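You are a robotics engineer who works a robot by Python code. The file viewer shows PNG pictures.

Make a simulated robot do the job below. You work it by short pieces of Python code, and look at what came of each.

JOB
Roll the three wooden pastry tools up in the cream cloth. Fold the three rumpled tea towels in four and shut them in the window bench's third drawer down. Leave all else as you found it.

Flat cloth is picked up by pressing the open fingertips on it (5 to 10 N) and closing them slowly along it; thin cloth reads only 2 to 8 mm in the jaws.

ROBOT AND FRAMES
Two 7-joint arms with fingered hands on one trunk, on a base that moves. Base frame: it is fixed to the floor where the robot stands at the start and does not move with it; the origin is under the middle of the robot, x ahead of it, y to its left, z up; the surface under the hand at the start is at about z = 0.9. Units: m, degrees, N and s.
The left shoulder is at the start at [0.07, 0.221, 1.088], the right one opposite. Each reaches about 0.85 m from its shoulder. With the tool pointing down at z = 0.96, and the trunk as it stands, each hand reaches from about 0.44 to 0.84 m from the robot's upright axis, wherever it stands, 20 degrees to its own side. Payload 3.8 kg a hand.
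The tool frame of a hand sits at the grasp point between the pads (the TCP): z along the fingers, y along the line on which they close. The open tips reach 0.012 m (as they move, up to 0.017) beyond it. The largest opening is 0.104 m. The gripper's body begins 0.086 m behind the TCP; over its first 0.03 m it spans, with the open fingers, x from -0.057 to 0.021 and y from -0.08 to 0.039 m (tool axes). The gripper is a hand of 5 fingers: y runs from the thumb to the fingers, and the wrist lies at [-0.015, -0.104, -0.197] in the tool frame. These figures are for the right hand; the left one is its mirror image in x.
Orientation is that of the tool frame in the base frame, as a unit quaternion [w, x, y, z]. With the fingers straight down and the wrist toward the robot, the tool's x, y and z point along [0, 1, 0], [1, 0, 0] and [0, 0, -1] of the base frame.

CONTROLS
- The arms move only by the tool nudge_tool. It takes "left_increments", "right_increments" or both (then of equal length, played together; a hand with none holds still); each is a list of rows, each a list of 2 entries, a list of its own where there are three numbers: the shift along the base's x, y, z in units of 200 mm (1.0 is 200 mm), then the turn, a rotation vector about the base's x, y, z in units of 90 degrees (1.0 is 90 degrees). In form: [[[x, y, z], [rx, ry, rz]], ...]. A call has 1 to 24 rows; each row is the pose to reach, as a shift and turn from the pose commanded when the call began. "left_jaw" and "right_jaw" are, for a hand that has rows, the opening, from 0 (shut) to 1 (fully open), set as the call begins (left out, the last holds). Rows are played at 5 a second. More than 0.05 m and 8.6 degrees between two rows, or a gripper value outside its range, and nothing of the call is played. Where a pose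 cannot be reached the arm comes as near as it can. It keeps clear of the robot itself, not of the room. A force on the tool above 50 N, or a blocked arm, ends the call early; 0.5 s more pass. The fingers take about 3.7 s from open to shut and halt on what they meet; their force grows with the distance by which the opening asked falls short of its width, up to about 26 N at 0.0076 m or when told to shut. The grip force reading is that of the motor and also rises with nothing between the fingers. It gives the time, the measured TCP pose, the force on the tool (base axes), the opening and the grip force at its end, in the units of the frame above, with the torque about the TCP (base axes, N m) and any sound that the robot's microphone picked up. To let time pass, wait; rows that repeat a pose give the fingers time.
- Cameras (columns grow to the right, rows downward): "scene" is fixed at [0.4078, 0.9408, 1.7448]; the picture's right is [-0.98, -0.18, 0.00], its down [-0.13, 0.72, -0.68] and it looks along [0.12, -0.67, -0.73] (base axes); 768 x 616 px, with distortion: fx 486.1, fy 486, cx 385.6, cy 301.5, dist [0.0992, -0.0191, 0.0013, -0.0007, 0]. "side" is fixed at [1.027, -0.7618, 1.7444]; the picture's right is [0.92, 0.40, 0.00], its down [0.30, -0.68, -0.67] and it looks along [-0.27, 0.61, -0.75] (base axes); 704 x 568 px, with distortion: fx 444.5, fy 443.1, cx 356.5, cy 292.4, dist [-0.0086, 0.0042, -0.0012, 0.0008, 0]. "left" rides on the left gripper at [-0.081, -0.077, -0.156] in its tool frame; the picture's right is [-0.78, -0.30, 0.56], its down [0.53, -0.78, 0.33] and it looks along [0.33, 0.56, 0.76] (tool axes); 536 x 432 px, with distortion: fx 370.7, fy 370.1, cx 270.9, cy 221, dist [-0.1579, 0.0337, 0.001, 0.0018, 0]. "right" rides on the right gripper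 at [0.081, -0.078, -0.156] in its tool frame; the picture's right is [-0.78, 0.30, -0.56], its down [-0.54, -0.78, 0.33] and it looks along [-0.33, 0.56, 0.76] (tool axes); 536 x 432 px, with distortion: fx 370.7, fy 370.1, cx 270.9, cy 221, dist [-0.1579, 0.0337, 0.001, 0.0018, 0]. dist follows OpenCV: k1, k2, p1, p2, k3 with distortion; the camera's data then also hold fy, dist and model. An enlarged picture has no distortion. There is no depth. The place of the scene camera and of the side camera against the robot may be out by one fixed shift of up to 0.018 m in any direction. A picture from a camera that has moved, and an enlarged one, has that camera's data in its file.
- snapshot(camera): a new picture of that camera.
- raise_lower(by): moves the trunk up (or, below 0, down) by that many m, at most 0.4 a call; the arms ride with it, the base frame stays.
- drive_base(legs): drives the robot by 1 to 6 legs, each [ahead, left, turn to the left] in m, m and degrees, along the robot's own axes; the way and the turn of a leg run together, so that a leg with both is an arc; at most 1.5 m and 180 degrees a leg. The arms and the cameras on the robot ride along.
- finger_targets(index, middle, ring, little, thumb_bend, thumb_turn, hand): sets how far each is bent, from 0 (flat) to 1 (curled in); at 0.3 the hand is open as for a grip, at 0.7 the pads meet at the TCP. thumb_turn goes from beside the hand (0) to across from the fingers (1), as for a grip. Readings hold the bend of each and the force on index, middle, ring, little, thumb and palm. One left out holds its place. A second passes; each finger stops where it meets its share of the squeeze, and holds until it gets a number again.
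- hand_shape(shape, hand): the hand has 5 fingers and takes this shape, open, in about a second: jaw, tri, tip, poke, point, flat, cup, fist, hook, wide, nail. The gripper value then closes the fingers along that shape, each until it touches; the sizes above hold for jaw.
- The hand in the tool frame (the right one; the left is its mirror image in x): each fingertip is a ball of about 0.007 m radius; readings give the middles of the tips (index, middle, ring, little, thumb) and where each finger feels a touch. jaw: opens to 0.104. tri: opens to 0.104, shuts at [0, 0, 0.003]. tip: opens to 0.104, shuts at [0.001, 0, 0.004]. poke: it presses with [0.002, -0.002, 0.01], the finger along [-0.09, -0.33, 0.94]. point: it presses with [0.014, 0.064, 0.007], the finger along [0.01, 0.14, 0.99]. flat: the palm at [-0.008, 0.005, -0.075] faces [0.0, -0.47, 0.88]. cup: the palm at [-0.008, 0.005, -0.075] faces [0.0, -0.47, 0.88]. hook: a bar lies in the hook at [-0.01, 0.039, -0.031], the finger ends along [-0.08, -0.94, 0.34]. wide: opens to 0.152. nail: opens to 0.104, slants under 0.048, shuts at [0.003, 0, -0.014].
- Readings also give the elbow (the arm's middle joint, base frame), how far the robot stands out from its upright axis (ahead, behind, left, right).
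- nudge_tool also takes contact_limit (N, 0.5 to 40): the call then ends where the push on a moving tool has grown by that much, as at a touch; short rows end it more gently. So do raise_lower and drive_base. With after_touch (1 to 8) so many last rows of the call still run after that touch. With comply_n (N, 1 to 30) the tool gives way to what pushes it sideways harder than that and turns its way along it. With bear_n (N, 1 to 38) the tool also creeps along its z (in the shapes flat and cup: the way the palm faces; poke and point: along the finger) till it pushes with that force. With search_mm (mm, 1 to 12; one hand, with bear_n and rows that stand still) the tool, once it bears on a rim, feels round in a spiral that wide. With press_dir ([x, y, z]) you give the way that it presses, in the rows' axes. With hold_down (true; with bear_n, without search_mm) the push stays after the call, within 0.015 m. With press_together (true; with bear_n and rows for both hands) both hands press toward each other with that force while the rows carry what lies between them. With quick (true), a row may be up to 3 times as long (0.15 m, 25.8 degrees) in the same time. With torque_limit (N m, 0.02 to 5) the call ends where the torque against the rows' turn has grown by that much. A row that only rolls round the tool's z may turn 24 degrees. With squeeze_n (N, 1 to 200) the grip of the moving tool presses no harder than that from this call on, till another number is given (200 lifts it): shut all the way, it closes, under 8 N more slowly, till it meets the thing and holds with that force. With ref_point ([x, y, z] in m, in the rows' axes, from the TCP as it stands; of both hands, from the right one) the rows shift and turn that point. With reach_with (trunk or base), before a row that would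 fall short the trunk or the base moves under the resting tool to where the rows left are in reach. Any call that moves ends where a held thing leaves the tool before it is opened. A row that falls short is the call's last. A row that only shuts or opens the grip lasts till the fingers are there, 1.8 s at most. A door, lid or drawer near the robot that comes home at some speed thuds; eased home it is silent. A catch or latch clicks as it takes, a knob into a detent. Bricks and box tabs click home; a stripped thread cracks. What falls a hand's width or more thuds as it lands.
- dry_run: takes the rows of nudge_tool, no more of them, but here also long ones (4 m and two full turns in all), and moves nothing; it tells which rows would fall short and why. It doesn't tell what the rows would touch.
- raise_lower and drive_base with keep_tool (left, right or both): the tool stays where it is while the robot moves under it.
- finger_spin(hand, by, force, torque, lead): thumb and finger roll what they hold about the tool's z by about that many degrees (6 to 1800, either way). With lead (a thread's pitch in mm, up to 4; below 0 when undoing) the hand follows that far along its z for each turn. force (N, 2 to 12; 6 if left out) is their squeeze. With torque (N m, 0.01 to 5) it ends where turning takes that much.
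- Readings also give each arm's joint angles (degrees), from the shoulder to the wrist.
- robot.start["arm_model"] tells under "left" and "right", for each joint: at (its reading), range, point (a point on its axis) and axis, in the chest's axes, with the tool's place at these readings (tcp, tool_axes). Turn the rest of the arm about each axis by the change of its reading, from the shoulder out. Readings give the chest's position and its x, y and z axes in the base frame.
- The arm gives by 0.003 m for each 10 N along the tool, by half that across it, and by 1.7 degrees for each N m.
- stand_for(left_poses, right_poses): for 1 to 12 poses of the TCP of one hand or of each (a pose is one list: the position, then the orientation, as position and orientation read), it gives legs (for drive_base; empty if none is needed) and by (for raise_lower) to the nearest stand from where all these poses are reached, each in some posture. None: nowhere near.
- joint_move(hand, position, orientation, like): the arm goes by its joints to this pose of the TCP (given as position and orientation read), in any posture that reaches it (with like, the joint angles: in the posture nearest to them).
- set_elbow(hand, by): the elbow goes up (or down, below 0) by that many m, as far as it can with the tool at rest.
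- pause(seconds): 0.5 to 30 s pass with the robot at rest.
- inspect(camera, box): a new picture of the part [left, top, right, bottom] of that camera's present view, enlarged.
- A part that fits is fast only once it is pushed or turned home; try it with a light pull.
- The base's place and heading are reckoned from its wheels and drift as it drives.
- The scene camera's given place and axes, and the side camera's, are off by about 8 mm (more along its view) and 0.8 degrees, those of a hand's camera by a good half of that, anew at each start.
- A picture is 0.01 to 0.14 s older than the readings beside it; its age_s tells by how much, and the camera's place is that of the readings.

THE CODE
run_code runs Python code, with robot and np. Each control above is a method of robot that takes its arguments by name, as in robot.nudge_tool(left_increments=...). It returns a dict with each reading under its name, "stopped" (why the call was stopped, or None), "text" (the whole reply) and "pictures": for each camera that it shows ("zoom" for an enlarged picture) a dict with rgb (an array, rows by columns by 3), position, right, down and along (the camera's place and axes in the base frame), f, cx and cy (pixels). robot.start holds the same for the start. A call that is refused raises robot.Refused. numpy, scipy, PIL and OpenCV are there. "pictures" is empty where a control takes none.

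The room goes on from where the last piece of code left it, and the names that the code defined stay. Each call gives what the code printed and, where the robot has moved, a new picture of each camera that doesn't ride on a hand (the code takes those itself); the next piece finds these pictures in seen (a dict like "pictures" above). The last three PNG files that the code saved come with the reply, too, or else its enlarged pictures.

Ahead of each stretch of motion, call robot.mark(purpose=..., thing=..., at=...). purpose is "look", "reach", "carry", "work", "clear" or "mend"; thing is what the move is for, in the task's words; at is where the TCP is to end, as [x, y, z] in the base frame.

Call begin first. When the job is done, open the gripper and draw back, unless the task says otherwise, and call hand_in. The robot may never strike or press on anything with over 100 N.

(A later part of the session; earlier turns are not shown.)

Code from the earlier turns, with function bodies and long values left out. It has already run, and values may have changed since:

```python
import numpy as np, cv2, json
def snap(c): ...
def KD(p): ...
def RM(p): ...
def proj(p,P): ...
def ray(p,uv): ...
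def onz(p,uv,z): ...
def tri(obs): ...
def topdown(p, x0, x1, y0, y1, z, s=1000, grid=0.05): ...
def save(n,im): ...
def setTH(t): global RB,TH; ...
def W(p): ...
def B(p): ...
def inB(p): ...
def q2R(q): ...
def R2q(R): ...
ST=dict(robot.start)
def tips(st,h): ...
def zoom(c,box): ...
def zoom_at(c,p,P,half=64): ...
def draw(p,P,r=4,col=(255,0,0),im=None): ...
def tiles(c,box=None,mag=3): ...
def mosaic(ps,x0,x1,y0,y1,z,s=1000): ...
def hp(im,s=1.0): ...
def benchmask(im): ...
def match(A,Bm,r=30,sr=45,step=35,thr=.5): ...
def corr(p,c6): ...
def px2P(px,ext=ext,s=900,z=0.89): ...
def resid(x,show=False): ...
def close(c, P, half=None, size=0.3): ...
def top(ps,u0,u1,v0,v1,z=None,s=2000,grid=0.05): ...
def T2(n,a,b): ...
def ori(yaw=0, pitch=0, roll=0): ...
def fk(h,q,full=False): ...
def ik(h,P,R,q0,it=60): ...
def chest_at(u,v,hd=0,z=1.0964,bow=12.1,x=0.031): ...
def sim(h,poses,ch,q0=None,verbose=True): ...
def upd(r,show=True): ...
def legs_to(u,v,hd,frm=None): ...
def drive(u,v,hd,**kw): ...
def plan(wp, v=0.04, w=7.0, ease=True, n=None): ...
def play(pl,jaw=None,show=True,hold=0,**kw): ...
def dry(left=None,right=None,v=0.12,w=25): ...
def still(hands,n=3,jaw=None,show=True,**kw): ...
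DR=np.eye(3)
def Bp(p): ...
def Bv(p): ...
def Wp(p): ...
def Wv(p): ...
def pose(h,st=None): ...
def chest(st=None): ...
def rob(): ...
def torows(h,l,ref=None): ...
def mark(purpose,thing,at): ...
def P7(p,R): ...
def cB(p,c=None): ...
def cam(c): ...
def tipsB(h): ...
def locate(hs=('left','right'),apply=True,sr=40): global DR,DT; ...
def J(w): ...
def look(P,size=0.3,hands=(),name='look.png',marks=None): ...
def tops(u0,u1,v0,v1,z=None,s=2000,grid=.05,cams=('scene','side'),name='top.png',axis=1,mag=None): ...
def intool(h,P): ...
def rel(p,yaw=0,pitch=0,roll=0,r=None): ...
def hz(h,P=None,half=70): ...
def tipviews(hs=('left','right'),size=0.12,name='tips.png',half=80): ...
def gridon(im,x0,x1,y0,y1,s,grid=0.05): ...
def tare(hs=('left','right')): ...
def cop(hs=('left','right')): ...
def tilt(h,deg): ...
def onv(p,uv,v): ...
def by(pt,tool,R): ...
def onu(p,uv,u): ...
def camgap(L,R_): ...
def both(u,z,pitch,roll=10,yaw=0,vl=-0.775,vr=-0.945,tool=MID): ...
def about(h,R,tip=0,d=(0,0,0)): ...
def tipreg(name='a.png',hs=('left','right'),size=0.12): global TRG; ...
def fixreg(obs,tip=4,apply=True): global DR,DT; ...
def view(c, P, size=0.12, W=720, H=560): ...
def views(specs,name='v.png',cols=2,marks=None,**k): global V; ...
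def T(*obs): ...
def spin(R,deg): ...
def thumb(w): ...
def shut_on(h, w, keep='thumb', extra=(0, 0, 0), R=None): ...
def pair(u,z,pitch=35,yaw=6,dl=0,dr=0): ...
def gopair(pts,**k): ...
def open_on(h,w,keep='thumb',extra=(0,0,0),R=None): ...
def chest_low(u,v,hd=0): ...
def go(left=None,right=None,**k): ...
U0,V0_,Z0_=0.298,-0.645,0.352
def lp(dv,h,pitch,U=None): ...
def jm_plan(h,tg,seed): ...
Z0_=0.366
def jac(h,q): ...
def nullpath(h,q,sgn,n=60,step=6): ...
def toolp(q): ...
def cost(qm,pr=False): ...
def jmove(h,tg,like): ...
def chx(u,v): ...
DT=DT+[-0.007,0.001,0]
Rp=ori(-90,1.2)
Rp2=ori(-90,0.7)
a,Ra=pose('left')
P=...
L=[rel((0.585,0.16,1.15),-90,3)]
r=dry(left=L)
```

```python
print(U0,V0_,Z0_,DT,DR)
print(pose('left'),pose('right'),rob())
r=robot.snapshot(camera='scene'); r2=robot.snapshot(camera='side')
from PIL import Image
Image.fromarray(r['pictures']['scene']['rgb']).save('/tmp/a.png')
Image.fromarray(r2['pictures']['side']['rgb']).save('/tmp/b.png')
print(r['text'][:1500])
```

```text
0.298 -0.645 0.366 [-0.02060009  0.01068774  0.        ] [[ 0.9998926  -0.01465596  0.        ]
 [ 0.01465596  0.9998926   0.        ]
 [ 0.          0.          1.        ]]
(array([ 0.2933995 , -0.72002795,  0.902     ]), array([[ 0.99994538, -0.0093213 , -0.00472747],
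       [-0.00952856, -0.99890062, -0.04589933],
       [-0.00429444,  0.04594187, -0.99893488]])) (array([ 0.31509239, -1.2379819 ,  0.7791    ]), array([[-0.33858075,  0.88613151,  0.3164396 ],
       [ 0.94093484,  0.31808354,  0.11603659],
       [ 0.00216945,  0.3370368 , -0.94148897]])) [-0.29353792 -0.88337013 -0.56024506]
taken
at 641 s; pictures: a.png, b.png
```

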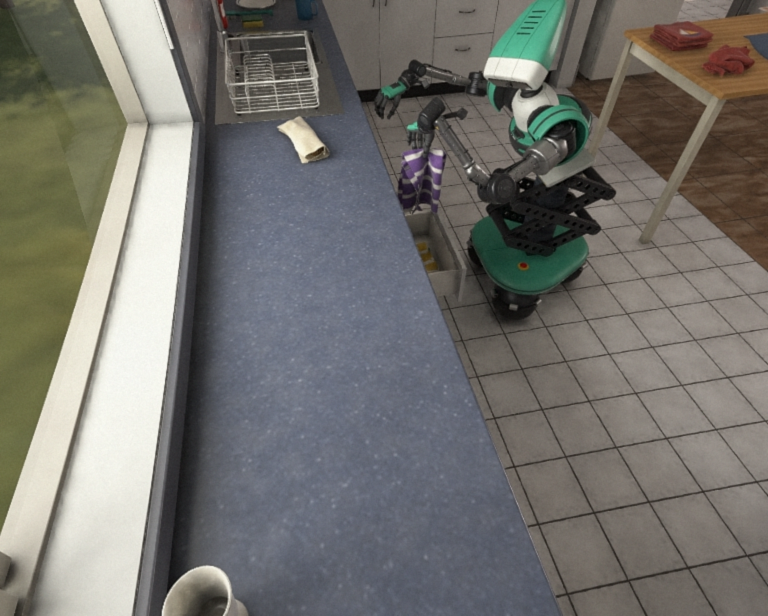

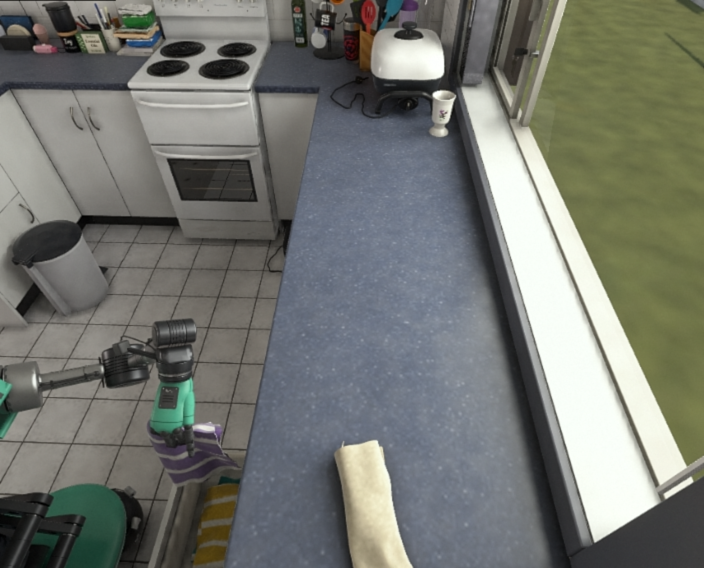

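```python
print(fixreg({'left':((307,268),(444,356))},tip=3,apply=False))
import dis
print(lp(0.0,0.222,-15))
views([('scene',[0.3,-0.72,0.78],0.22),('side',[0.3,-0.72,0.78],0.22),('right',[0.3,-0.72,0.72],0.25),('left',[0.3,-0.75,0.5],0.3)])
```

```text
left offset [0.012  0.0076 0.0008] [0.0007 0.0007]
{'left': array([0.01198804, 0.00756277, 0.00076394])}
([0.298, -0.645, 0.588], array([[ 1.00000000e+00,  2.14478618e-16, -5.74693726e-17],
       [ 2.22044605e-16, -9.65925826e-01,  2.58819045e-01],
       [ 0.00000000e+00, -2.58819045e-01, -9.65925826e-01]]))
at 641 s; pictures: v.png
```

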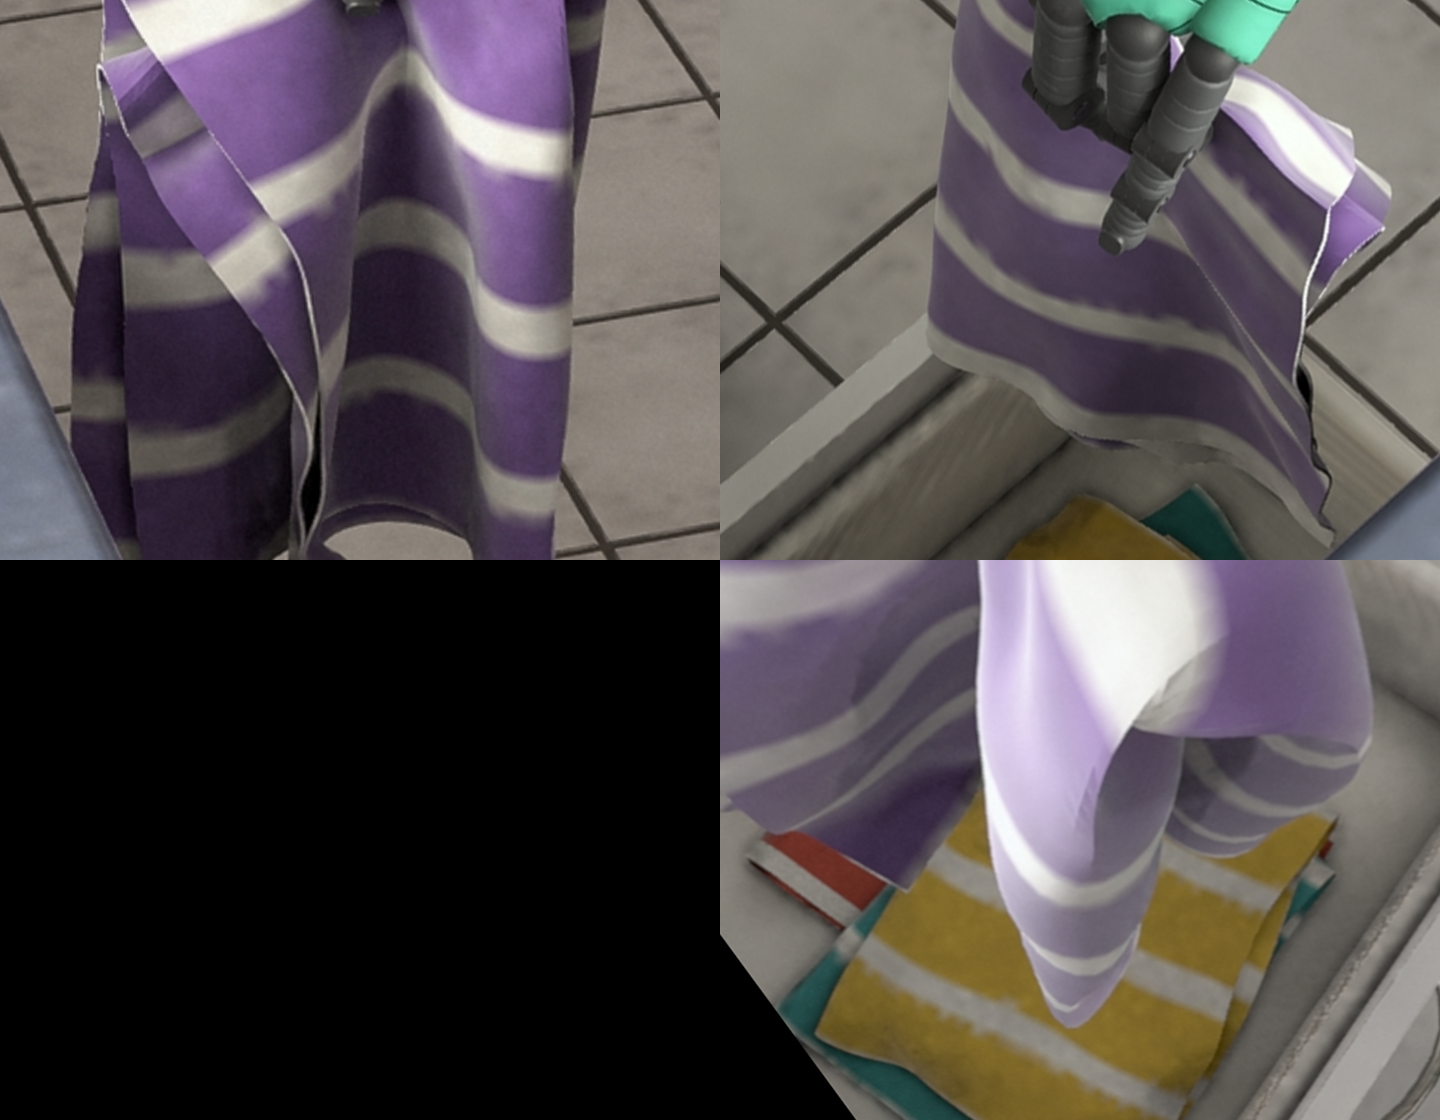

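```python
print(fixreg({'left':((307,268),(444,356))},tip=3,apply=True))
print(DT, pose('left')[0], rob())
views([('scene',[0.3,-0.71,0.76],0.36),('side',[0.3,-0.71,0.76],0.36)])
r=robot.snapshot(camera='left'); Image.fromarray(r['pictures']['left']['rgb']).resize((1072,864)).save('/tmp/l.png')
```

```text
left offset [0.012  0.0076 0.0008] [0.0007 0.0007]
{'left': array([0.01198804, 0.00756277, 0.00076394])}
[-0.00861205  0.01825051  0.        ] [ 0.30538755 -0.71246518  0.902     ] [-0.28154987 -0.87580736 -0.56024506]
at 641 s; pictures: v.png, l.png
```

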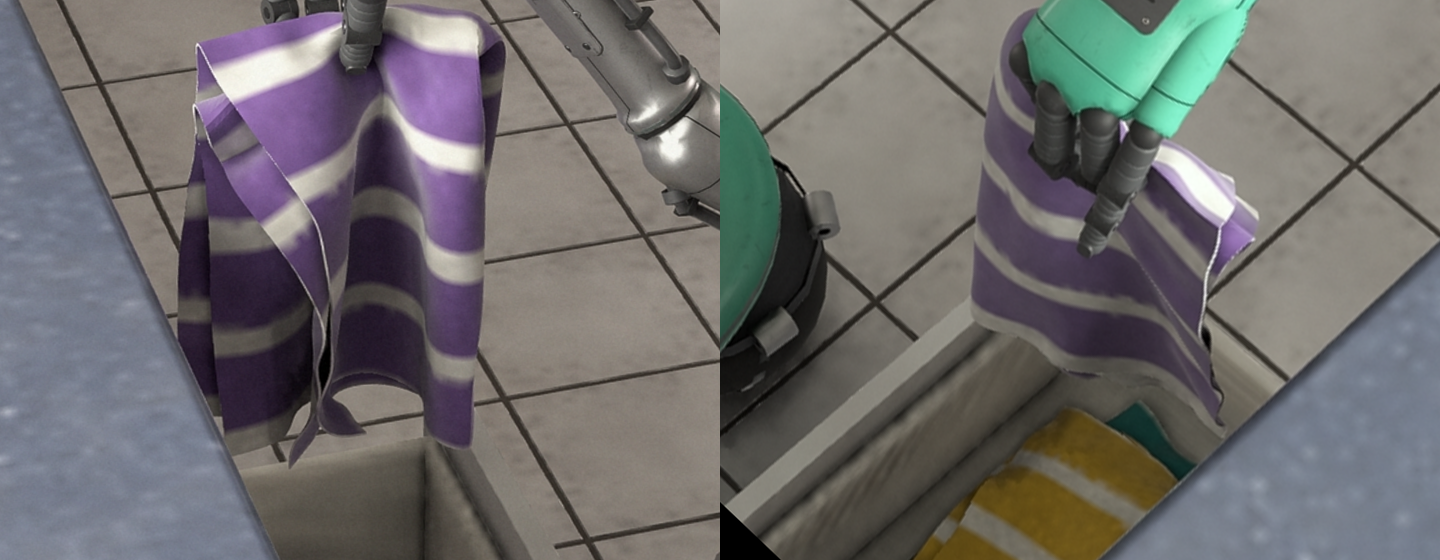

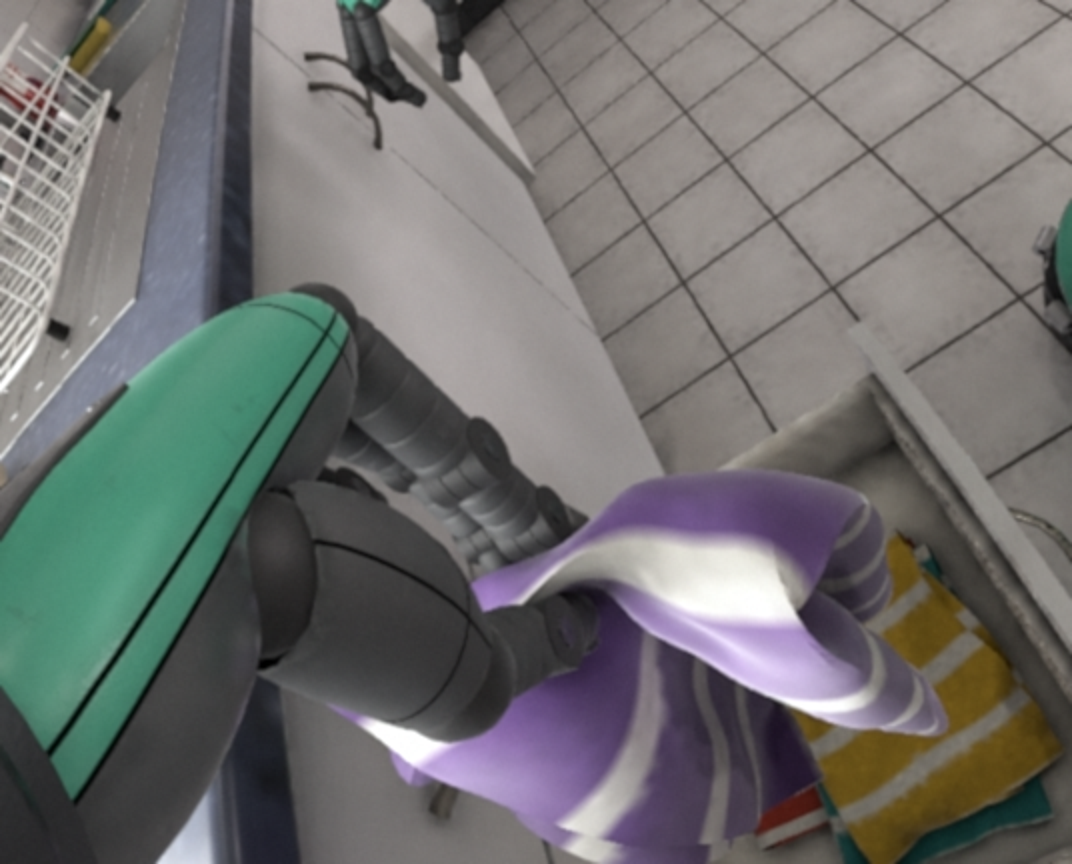

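```python
views([('scene',[0.3,-0.68,0.70],0.26),('left',[0.3,-0.68,0.70],0.26),('side',[0.3,-0.7,0.70],0.26)])
```

```text
at 641 s; pictures: v.png
```

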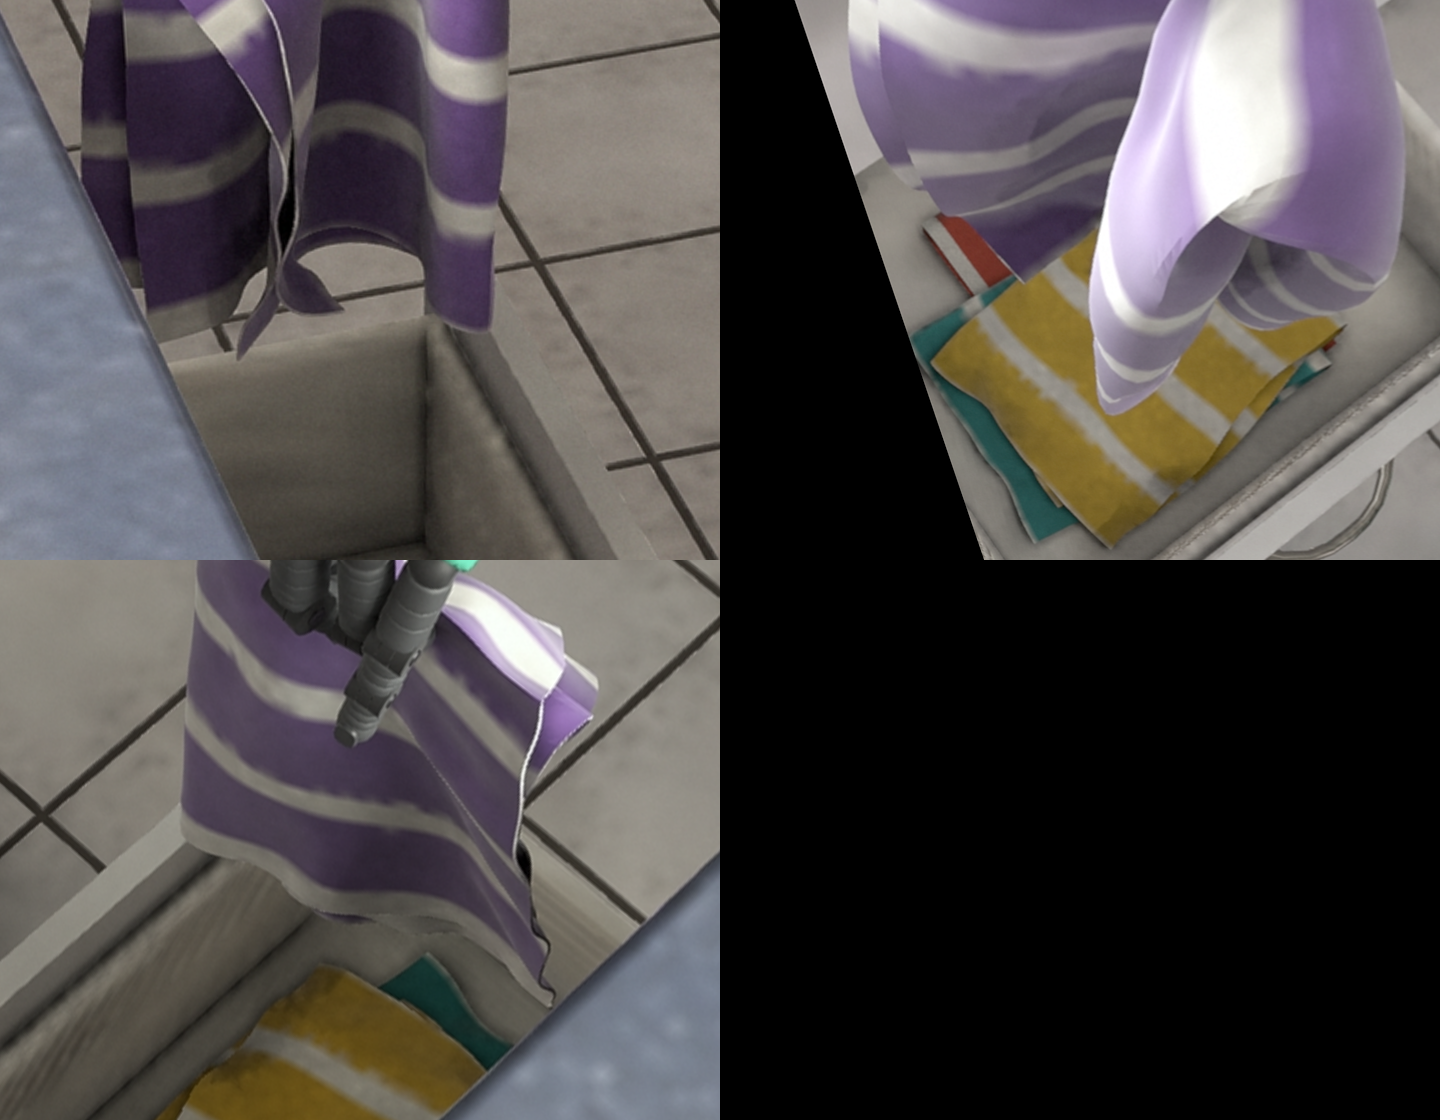

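```python
print('near thumb corner',T((0,488,331),(1,1112,413)))
print('inner curl corner',T((0,343,309),(1,1023,281)))
print('finger near corner',T((2,186,835),(1,1275,329)))
for nm,(x,y) in dict(a=(239,359),b=(150,340),c=(488,331)).items():
    pass
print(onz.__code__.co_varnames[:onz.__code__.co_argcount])
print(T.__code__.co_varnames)
import inspect as _i
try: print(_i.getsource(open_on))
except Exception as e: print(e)
```

```text
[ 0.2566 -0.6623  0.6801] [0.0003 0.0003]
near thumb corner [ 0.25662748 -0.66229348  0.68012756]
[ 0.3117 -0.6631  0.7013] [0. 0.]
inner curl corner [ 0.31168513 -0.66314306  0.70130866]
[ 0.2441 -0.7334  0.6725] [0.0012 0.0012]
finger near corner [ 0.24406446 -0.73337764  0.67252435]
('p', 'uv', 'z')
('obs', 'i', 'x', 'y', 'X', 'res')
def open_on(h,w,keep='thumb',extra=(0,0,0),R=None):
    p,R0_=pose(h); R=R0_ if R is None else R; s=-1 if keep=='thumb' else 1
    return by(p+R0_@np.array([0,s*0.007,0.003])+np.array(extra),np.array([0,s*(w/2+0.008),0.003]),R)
at 641 s; pictures: none, as the robot has not moved
```

```python
U0=0.303; V0_=-0.660; Z0_=0.374
path=[([0.303,-0.685,0.74],ori(-90,-7)), lp(0.004,0.25,-12)]
rest=[lp(0.0,0.222,-15),lp(0.026,0.202,-17),lp(0.084,0.163,-22),lp(0.134,0.116,-27),lp(0.168,0.076,-35),lp(0.186,0.048,-42)]
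r=dry(left=path+rest); print(r['text'][:400])
if 'every row' in r['text']:
    mark('carry','purple tea towel',rest[-1][0])
    r=go(left=path,v=0.09)
    print(r['stopped'],pose('left')[0],J('left'))
    views([('scene',[0.3,-0.68,0.48],0.36),('side',[0.3,-0.68,0.48],0.36),('left',[0.3,-0.66,0.42],0.3),('right',[0.3,-0.7,0.45],0.36)])
```

```text
dry: every row is in reach
left fingertips at the last pose, as now bent (base frame): [[0.597, -0.694, 0.418], [0.611, -0.688, 0.418], [0.629, -0.683, 0.421], [0.657, -0.713, 0.403], [0.599, -0.682, 0.429]]
every row is in reach
left fingertips at the last pose, as now bent (base frame): [[0.597, -0.694, 0.418], [0.611, -0.688, 0.418], [0.629, -0.683, 0.421], [0.657, -0.713, 0.403], [0.599, -0.682, 0.429]]
Traceback (most recent call last):
  File "code231", line 7, in <module>
    r=go(left=path,v=0.09)
  File "code137", line 3, in go
    r=_go(left=left,right=right,**k)
  File "code13", line 56, in go
    return play(plan(wp,v,w,ease,n),jaw,show,hold,**kw)
  File "code13", line 50, in play
    r=robot.nudge_tool(**args,**kw); upd(r,show and (b==N or bool(r['stopped'])))
Refused: row 2 steps farther than a row can; nothing moved
at 641 s; pictures: scene, side
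```

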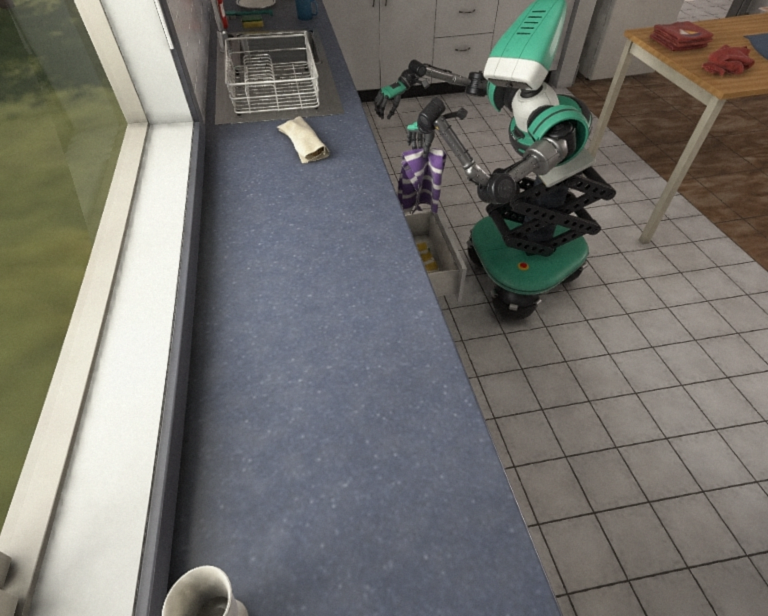

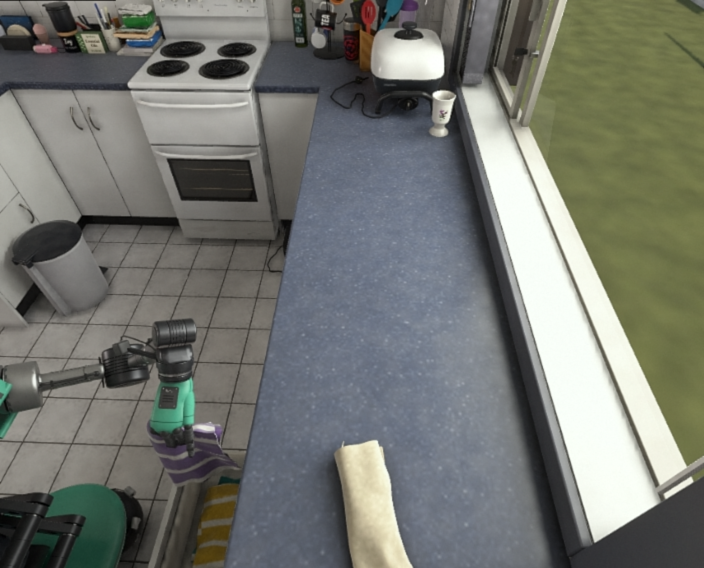

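```python
mark('carry','purple tea towel',rest[-1][0])
r=go(left=path,v=0.026)
views([('scene',[0.3,-0.68,0.48],0.36),('side',[0.3,-0.68,0.48],0.36),('left',[0.3,-0.66,0.42],0.3),('right',[0.3,-0.7,0.45],0.36)])
```

```text
t 644.6 stopped: None | rob [-0.281 -0.876 -0.56 ] chest [-0.183 -0.873  0.937]
  left [ 0.304  -0.6641  0.6225] ypr [-90.1 -11.8   0.2] F [ 0.1 -0.5 -0.2] w 0.0 g 24.5 [0.1, 0.0, 0.0, 0.0, 0.1, 0.0] [72, 46, -43, 92, 83, -88, -57]
  right [ 0.328  -1.2307  0.7774] ypr [19.8 19.7  0.1] F [0.7 0.7 0. ] w 0.022 g 0.0 [0.1, 0.1, 0.2, 0.1, 0.1, 0.0] [27, 66, 15, 114, 75, -56, -3]
at 645 s; pictures: scene, side, v.png
```

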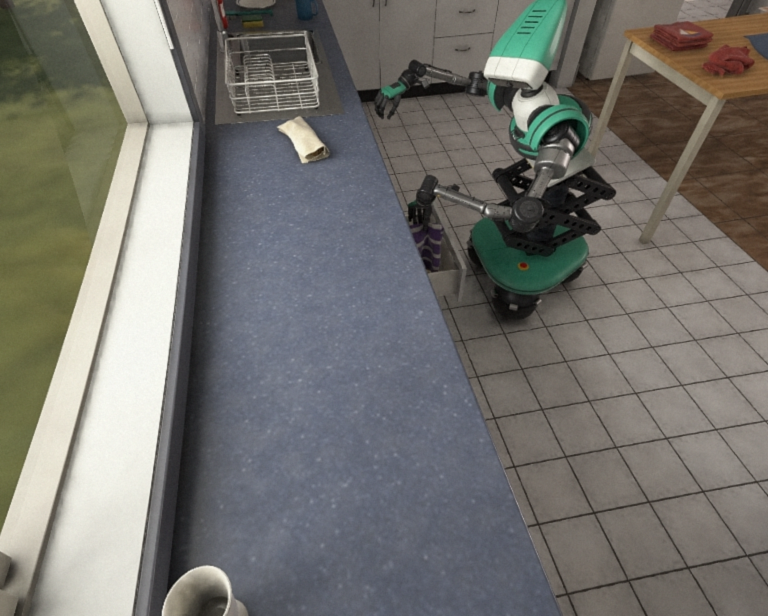

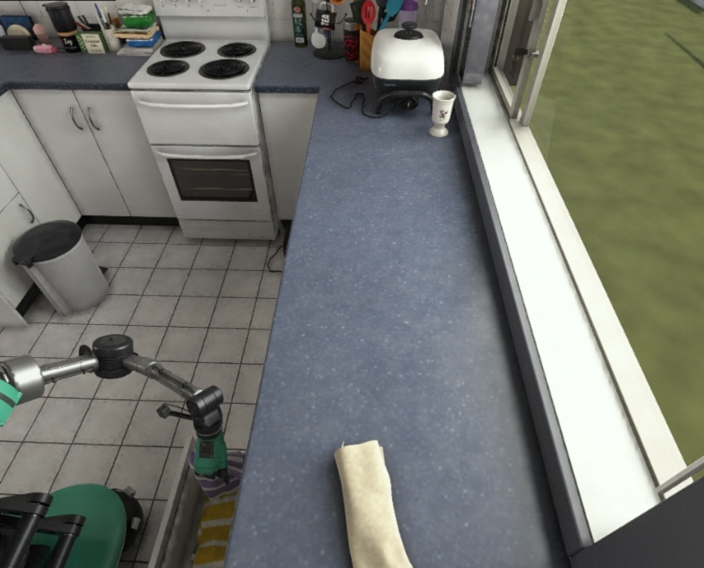

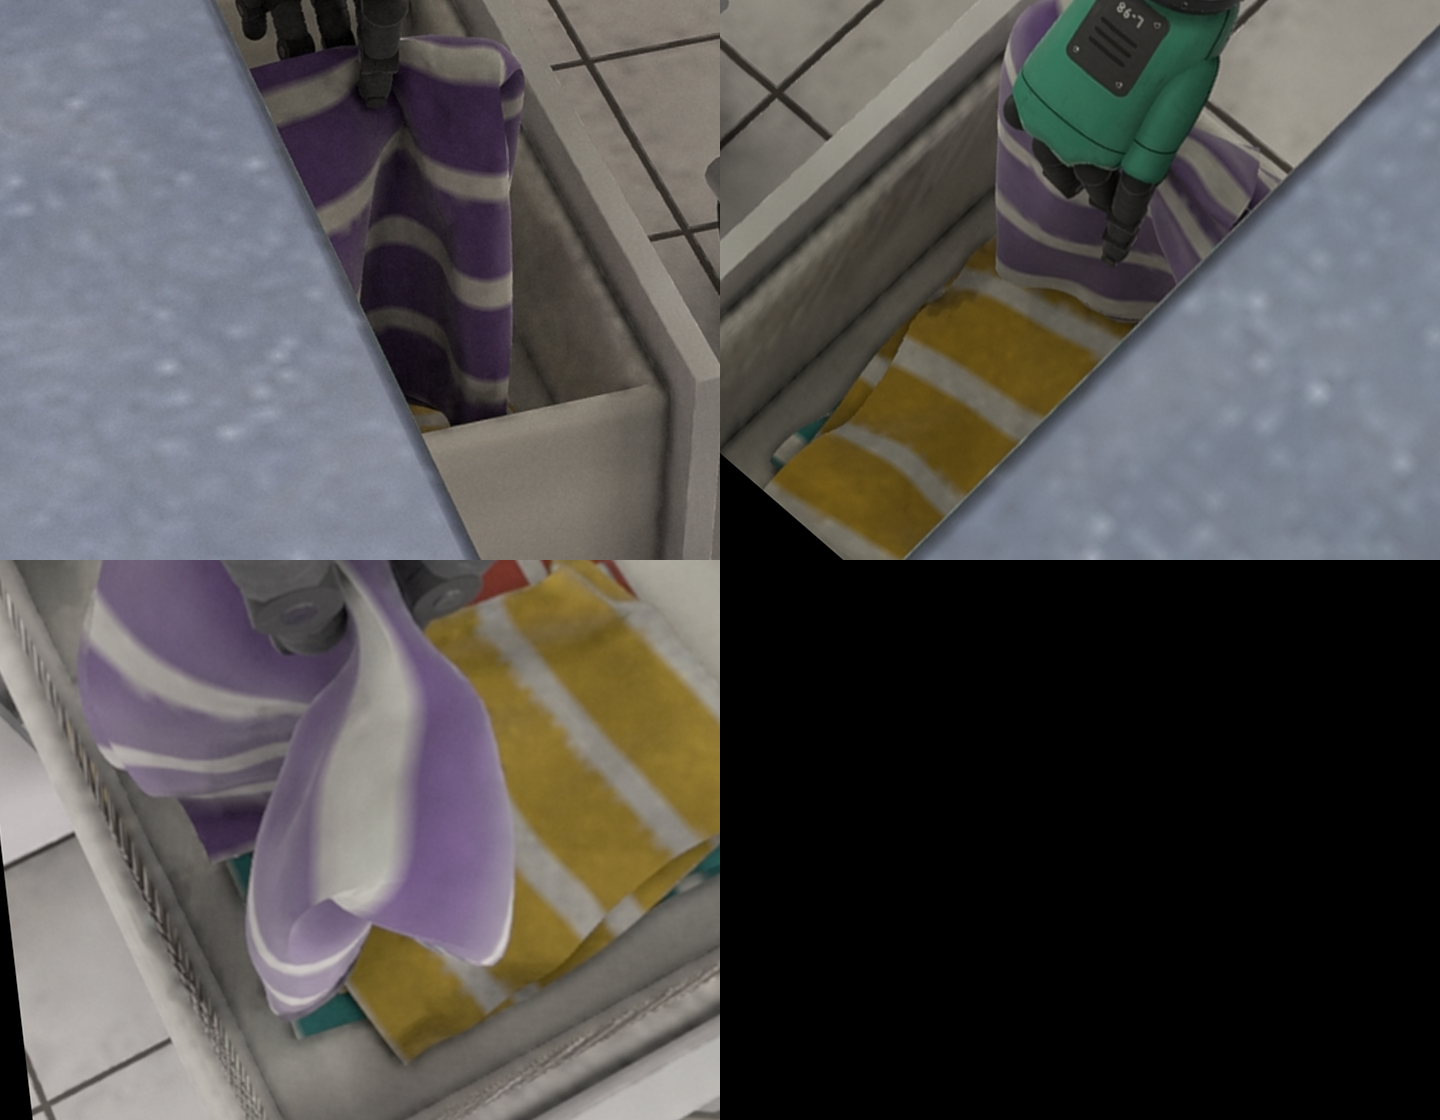

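```python
mark('carry','purple tea towel',rest[-1][0])
r=go(left=rest[:4],v=0.02)
views([('scene',[0.3,-0.72,0.42],0.36),('side',[0.3,-0.72,0.42],0.36),('left',[0.3,-0.69,0.40],0.3)])
```

```text
t 647.8 stopped: None | rob [-0.281 -0.876 -0.56 ] chest [-0.183 -0.873  0.937]
  left [ 0.3024 -0.7942  0.4902] ypr [-89.5 -26.9  -0.2] F [ 0.4 -0.9 -0.2] w 0.0 g 24.1 [0.0, 0.0, 0.0, 0.0, 0.0, 0.0] [73, 21, -61, 76, 57, -82, -45]
  right [ 0.328  -1.2307  0.7774] ypr [19.8 19.7  0.1] F [ 0.6  0.7 -0.1] w 0.022 g 0.1 [0.0, 0.0, 0.0, 0.0, 0.0, 0.0] [27, 66, 15, 114, 75, -56, -3]
at 648 s; pictures: scene, side, v.png
```

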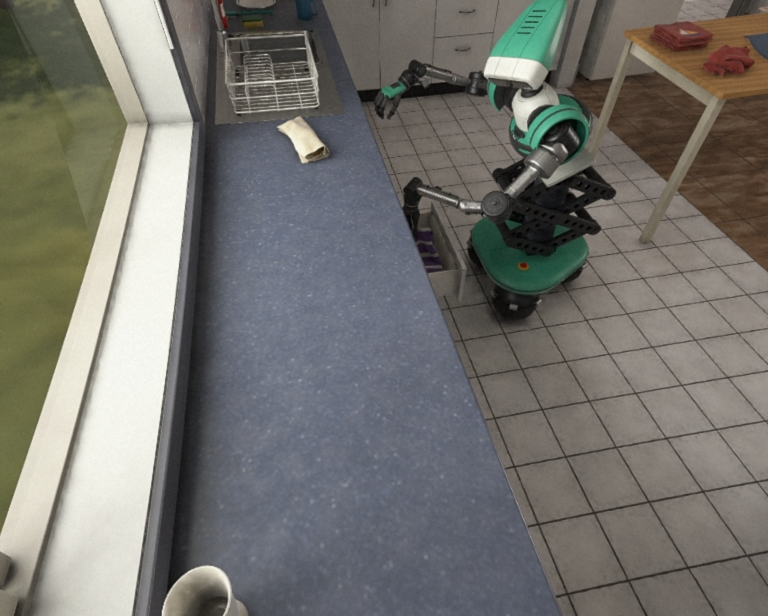

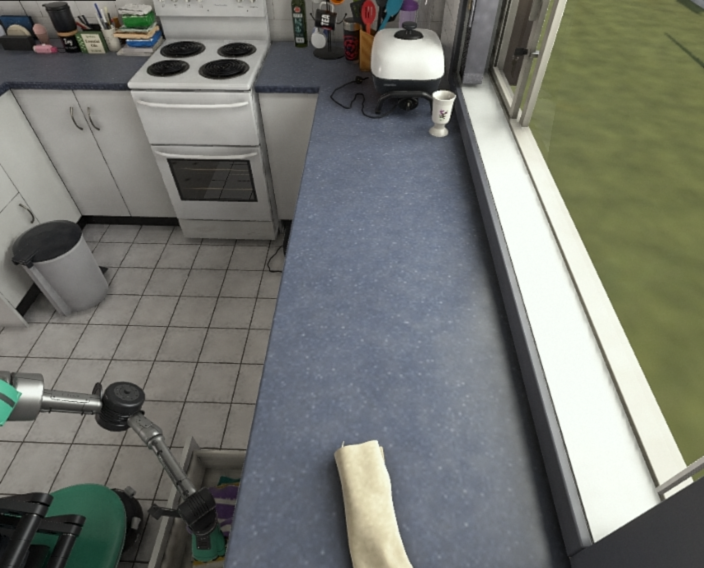

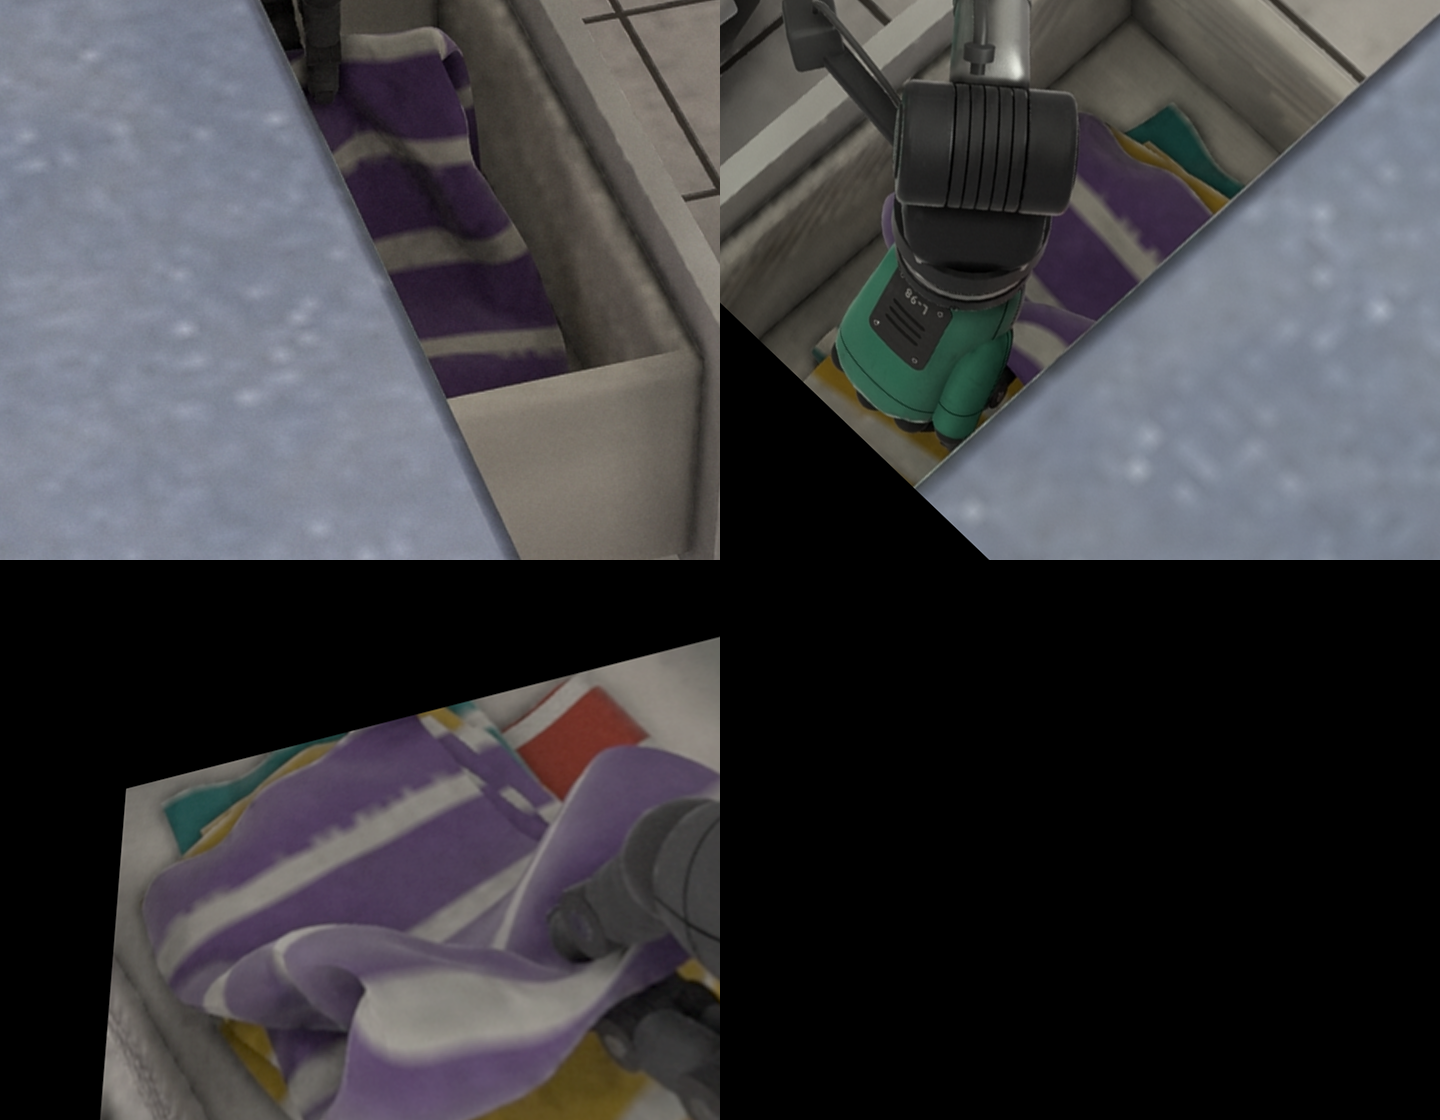

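```python
mark('carry','purple tea towel',rest[-1][0])
r=go(left=rest[4:],v=0.02)
views([('scene',[0.3,-0.78,0.42],0.36),('side',[0.3,-0.74,0.42],0.36),('left',[0.3,-0.76,0.40],0.3)])
print(tipsB('left').round(3))
```

```text
t 649.9 stopped: None | rob [-0.281 -0.876 -0.56 ] chest [-0.183 -0.873  0.937]
  left [ 0.3031 -0.8458  0.4225] ypr [-90.3 -42.4   0.3] F [ 0.6 -0.4 -0.2] w 0.0 g 23.6 [0.0, 0.0, 0.1, 0.0, 0.0, 0.0] [77, -2, -72, 46, 45, -79, -43]
  right [ 0.3279 -1.2307  0.7774] ypr [19.8 19.7  0.1] F [0.7 0.9 0.2] w 0.022 g 0.1 [0.0, 0.0, 0.0, 0.0, 0.0, 0.1] [27, 66, 15, 114, 75, -56, -3]
[[ 0.296 -0.844  0.42 ]
 [ 0.311 -0.844  0.421]
 [ 0.331 -0.846  0.423]
 [ 0.346 -0.883  0.405]
 [ 0.304 -0.832  0.431]]
at 650 s; pictures: scene, side, v.png
```

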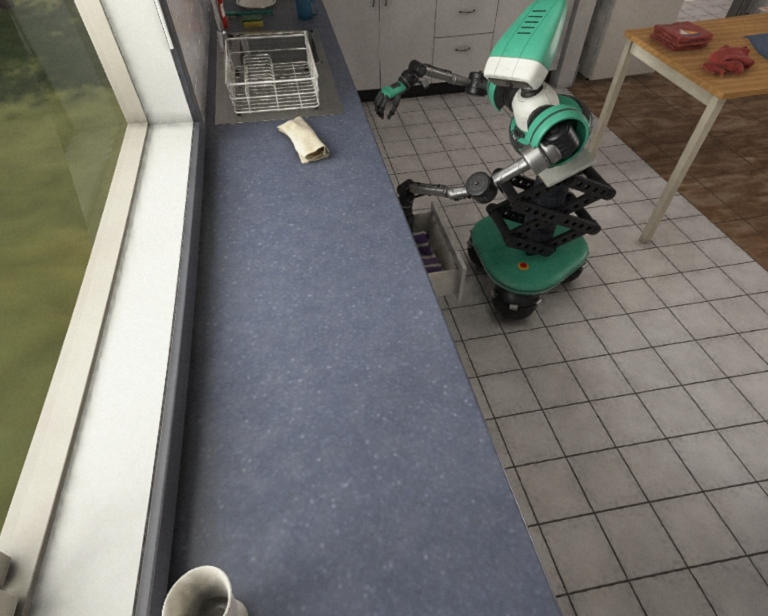

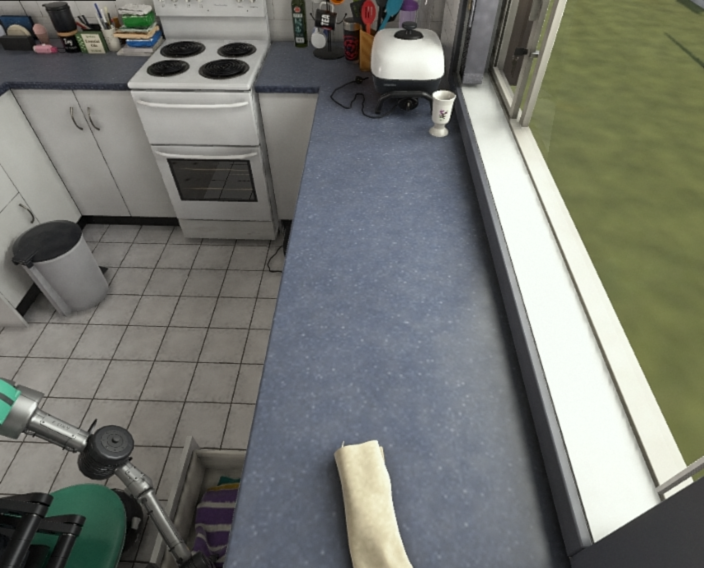

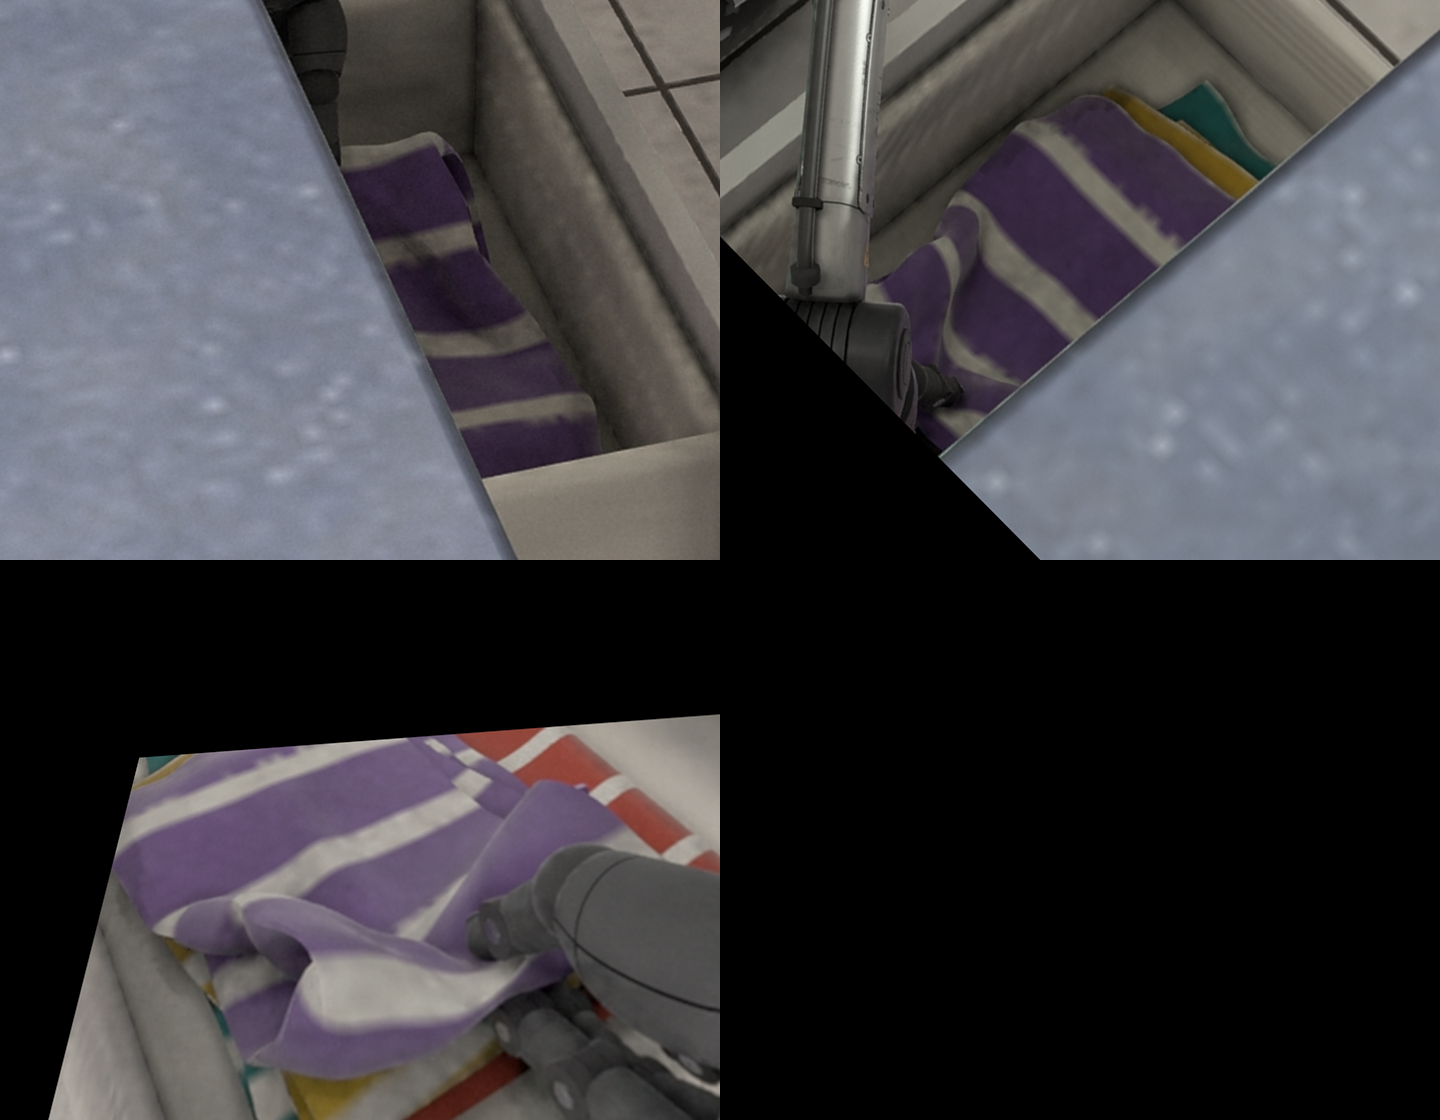

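```python
o=open_on('left',0.032,'fingers',extra=(0,0,-0.004)); a=np.array(o[0]); print(a)
R42=pose('left')[1]
out=[(a+[0,-0.02,0.003],R42),(a+[0,-0.037,0.016],ori(-90,-41)),(a+[0,-0.043,0.062],ori(-90,-35)),([0.29,-0.82,0.58],ori(-85,-20)),([0.28,-0.74,0.68],ori(-75,-8))]
r=dry(left=[o]+out)
if 'every row' in r['text']:
    mark('clear','purple tea towel',out[-1][0])
    r=go(left=[o],jaw={'left':0.032/0.104},n=6,ease=False)
    r=go(left=out[:3],v=0.014)
    views([('scene',[0.3,-0.78,0.42],0.36),('side',[0.3,-0.74,0.42],0.36),('left',[0.3,-0.78,0.40],0.3)])
```

```text
[ 0.30308932 -0.8332699   0.42995785]
dry: every row is in reach
left fingertips at the last pose, as now bent (base frame): [[0.538, -0.606, 0.676], [0.55, -0.597, 0.676], [0.566, -0.586, 0.679], [0.602, -0.611, 0.686], [0.534, -0.59, 0.678]]
t 651.6 stopped: None | rob [-0.281 -0.876 -0.56 ] chest [-0.183 -0.873  0.937]
  left [ 0.3033 -0.8335  0.4294] ypr [-90.4 -42.3  -0.1] F [ 0.5 -0.9 -0.1] w 0.0306 g 0.1 [0.0, 0.0, 0.0, 0.0, 0.1, 0.0] [76, 2, -71, 50, 45, -80, -43]
  right [ 0.3279 -1.2306  0.7774] ypr [19.8 19.7  0.1] F [0.6 0.9 0.2] w 0.022 g 0.1 [0.0, 0.0, 0.1, 0.1, 0.0, 0.1] [27, 66, 15, 114, 75, -56, -3]
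t 654.0 stopped: None | rob [-0.281 -0.876 -0.56 ] chest [-0.183 -0.873  0.936]
  left [ 0.3032 -0.8764  0.4917] ypr [-89.8 -35.   -0. ] F [ 0.6 -0.7  0. ] w 0.0308 g 0.1 [0.0, 0.0, 0.1, 0.0, 0.0, 0.1] [81, 4, -71, 61, 53, -84, -38]
  right [ 0.3279 -1.2307  0.7773] ypr [19.8 19.7  0.1] F [0.6 0.9 0.1] w 0.022 g 0.1 [0.1, 0.0, 0.0, 0.0, 0.0, 0.0] [27, 66, 15, 114, 75, -56, -3]
at 654 s; pictures: scene, side, v.png
```

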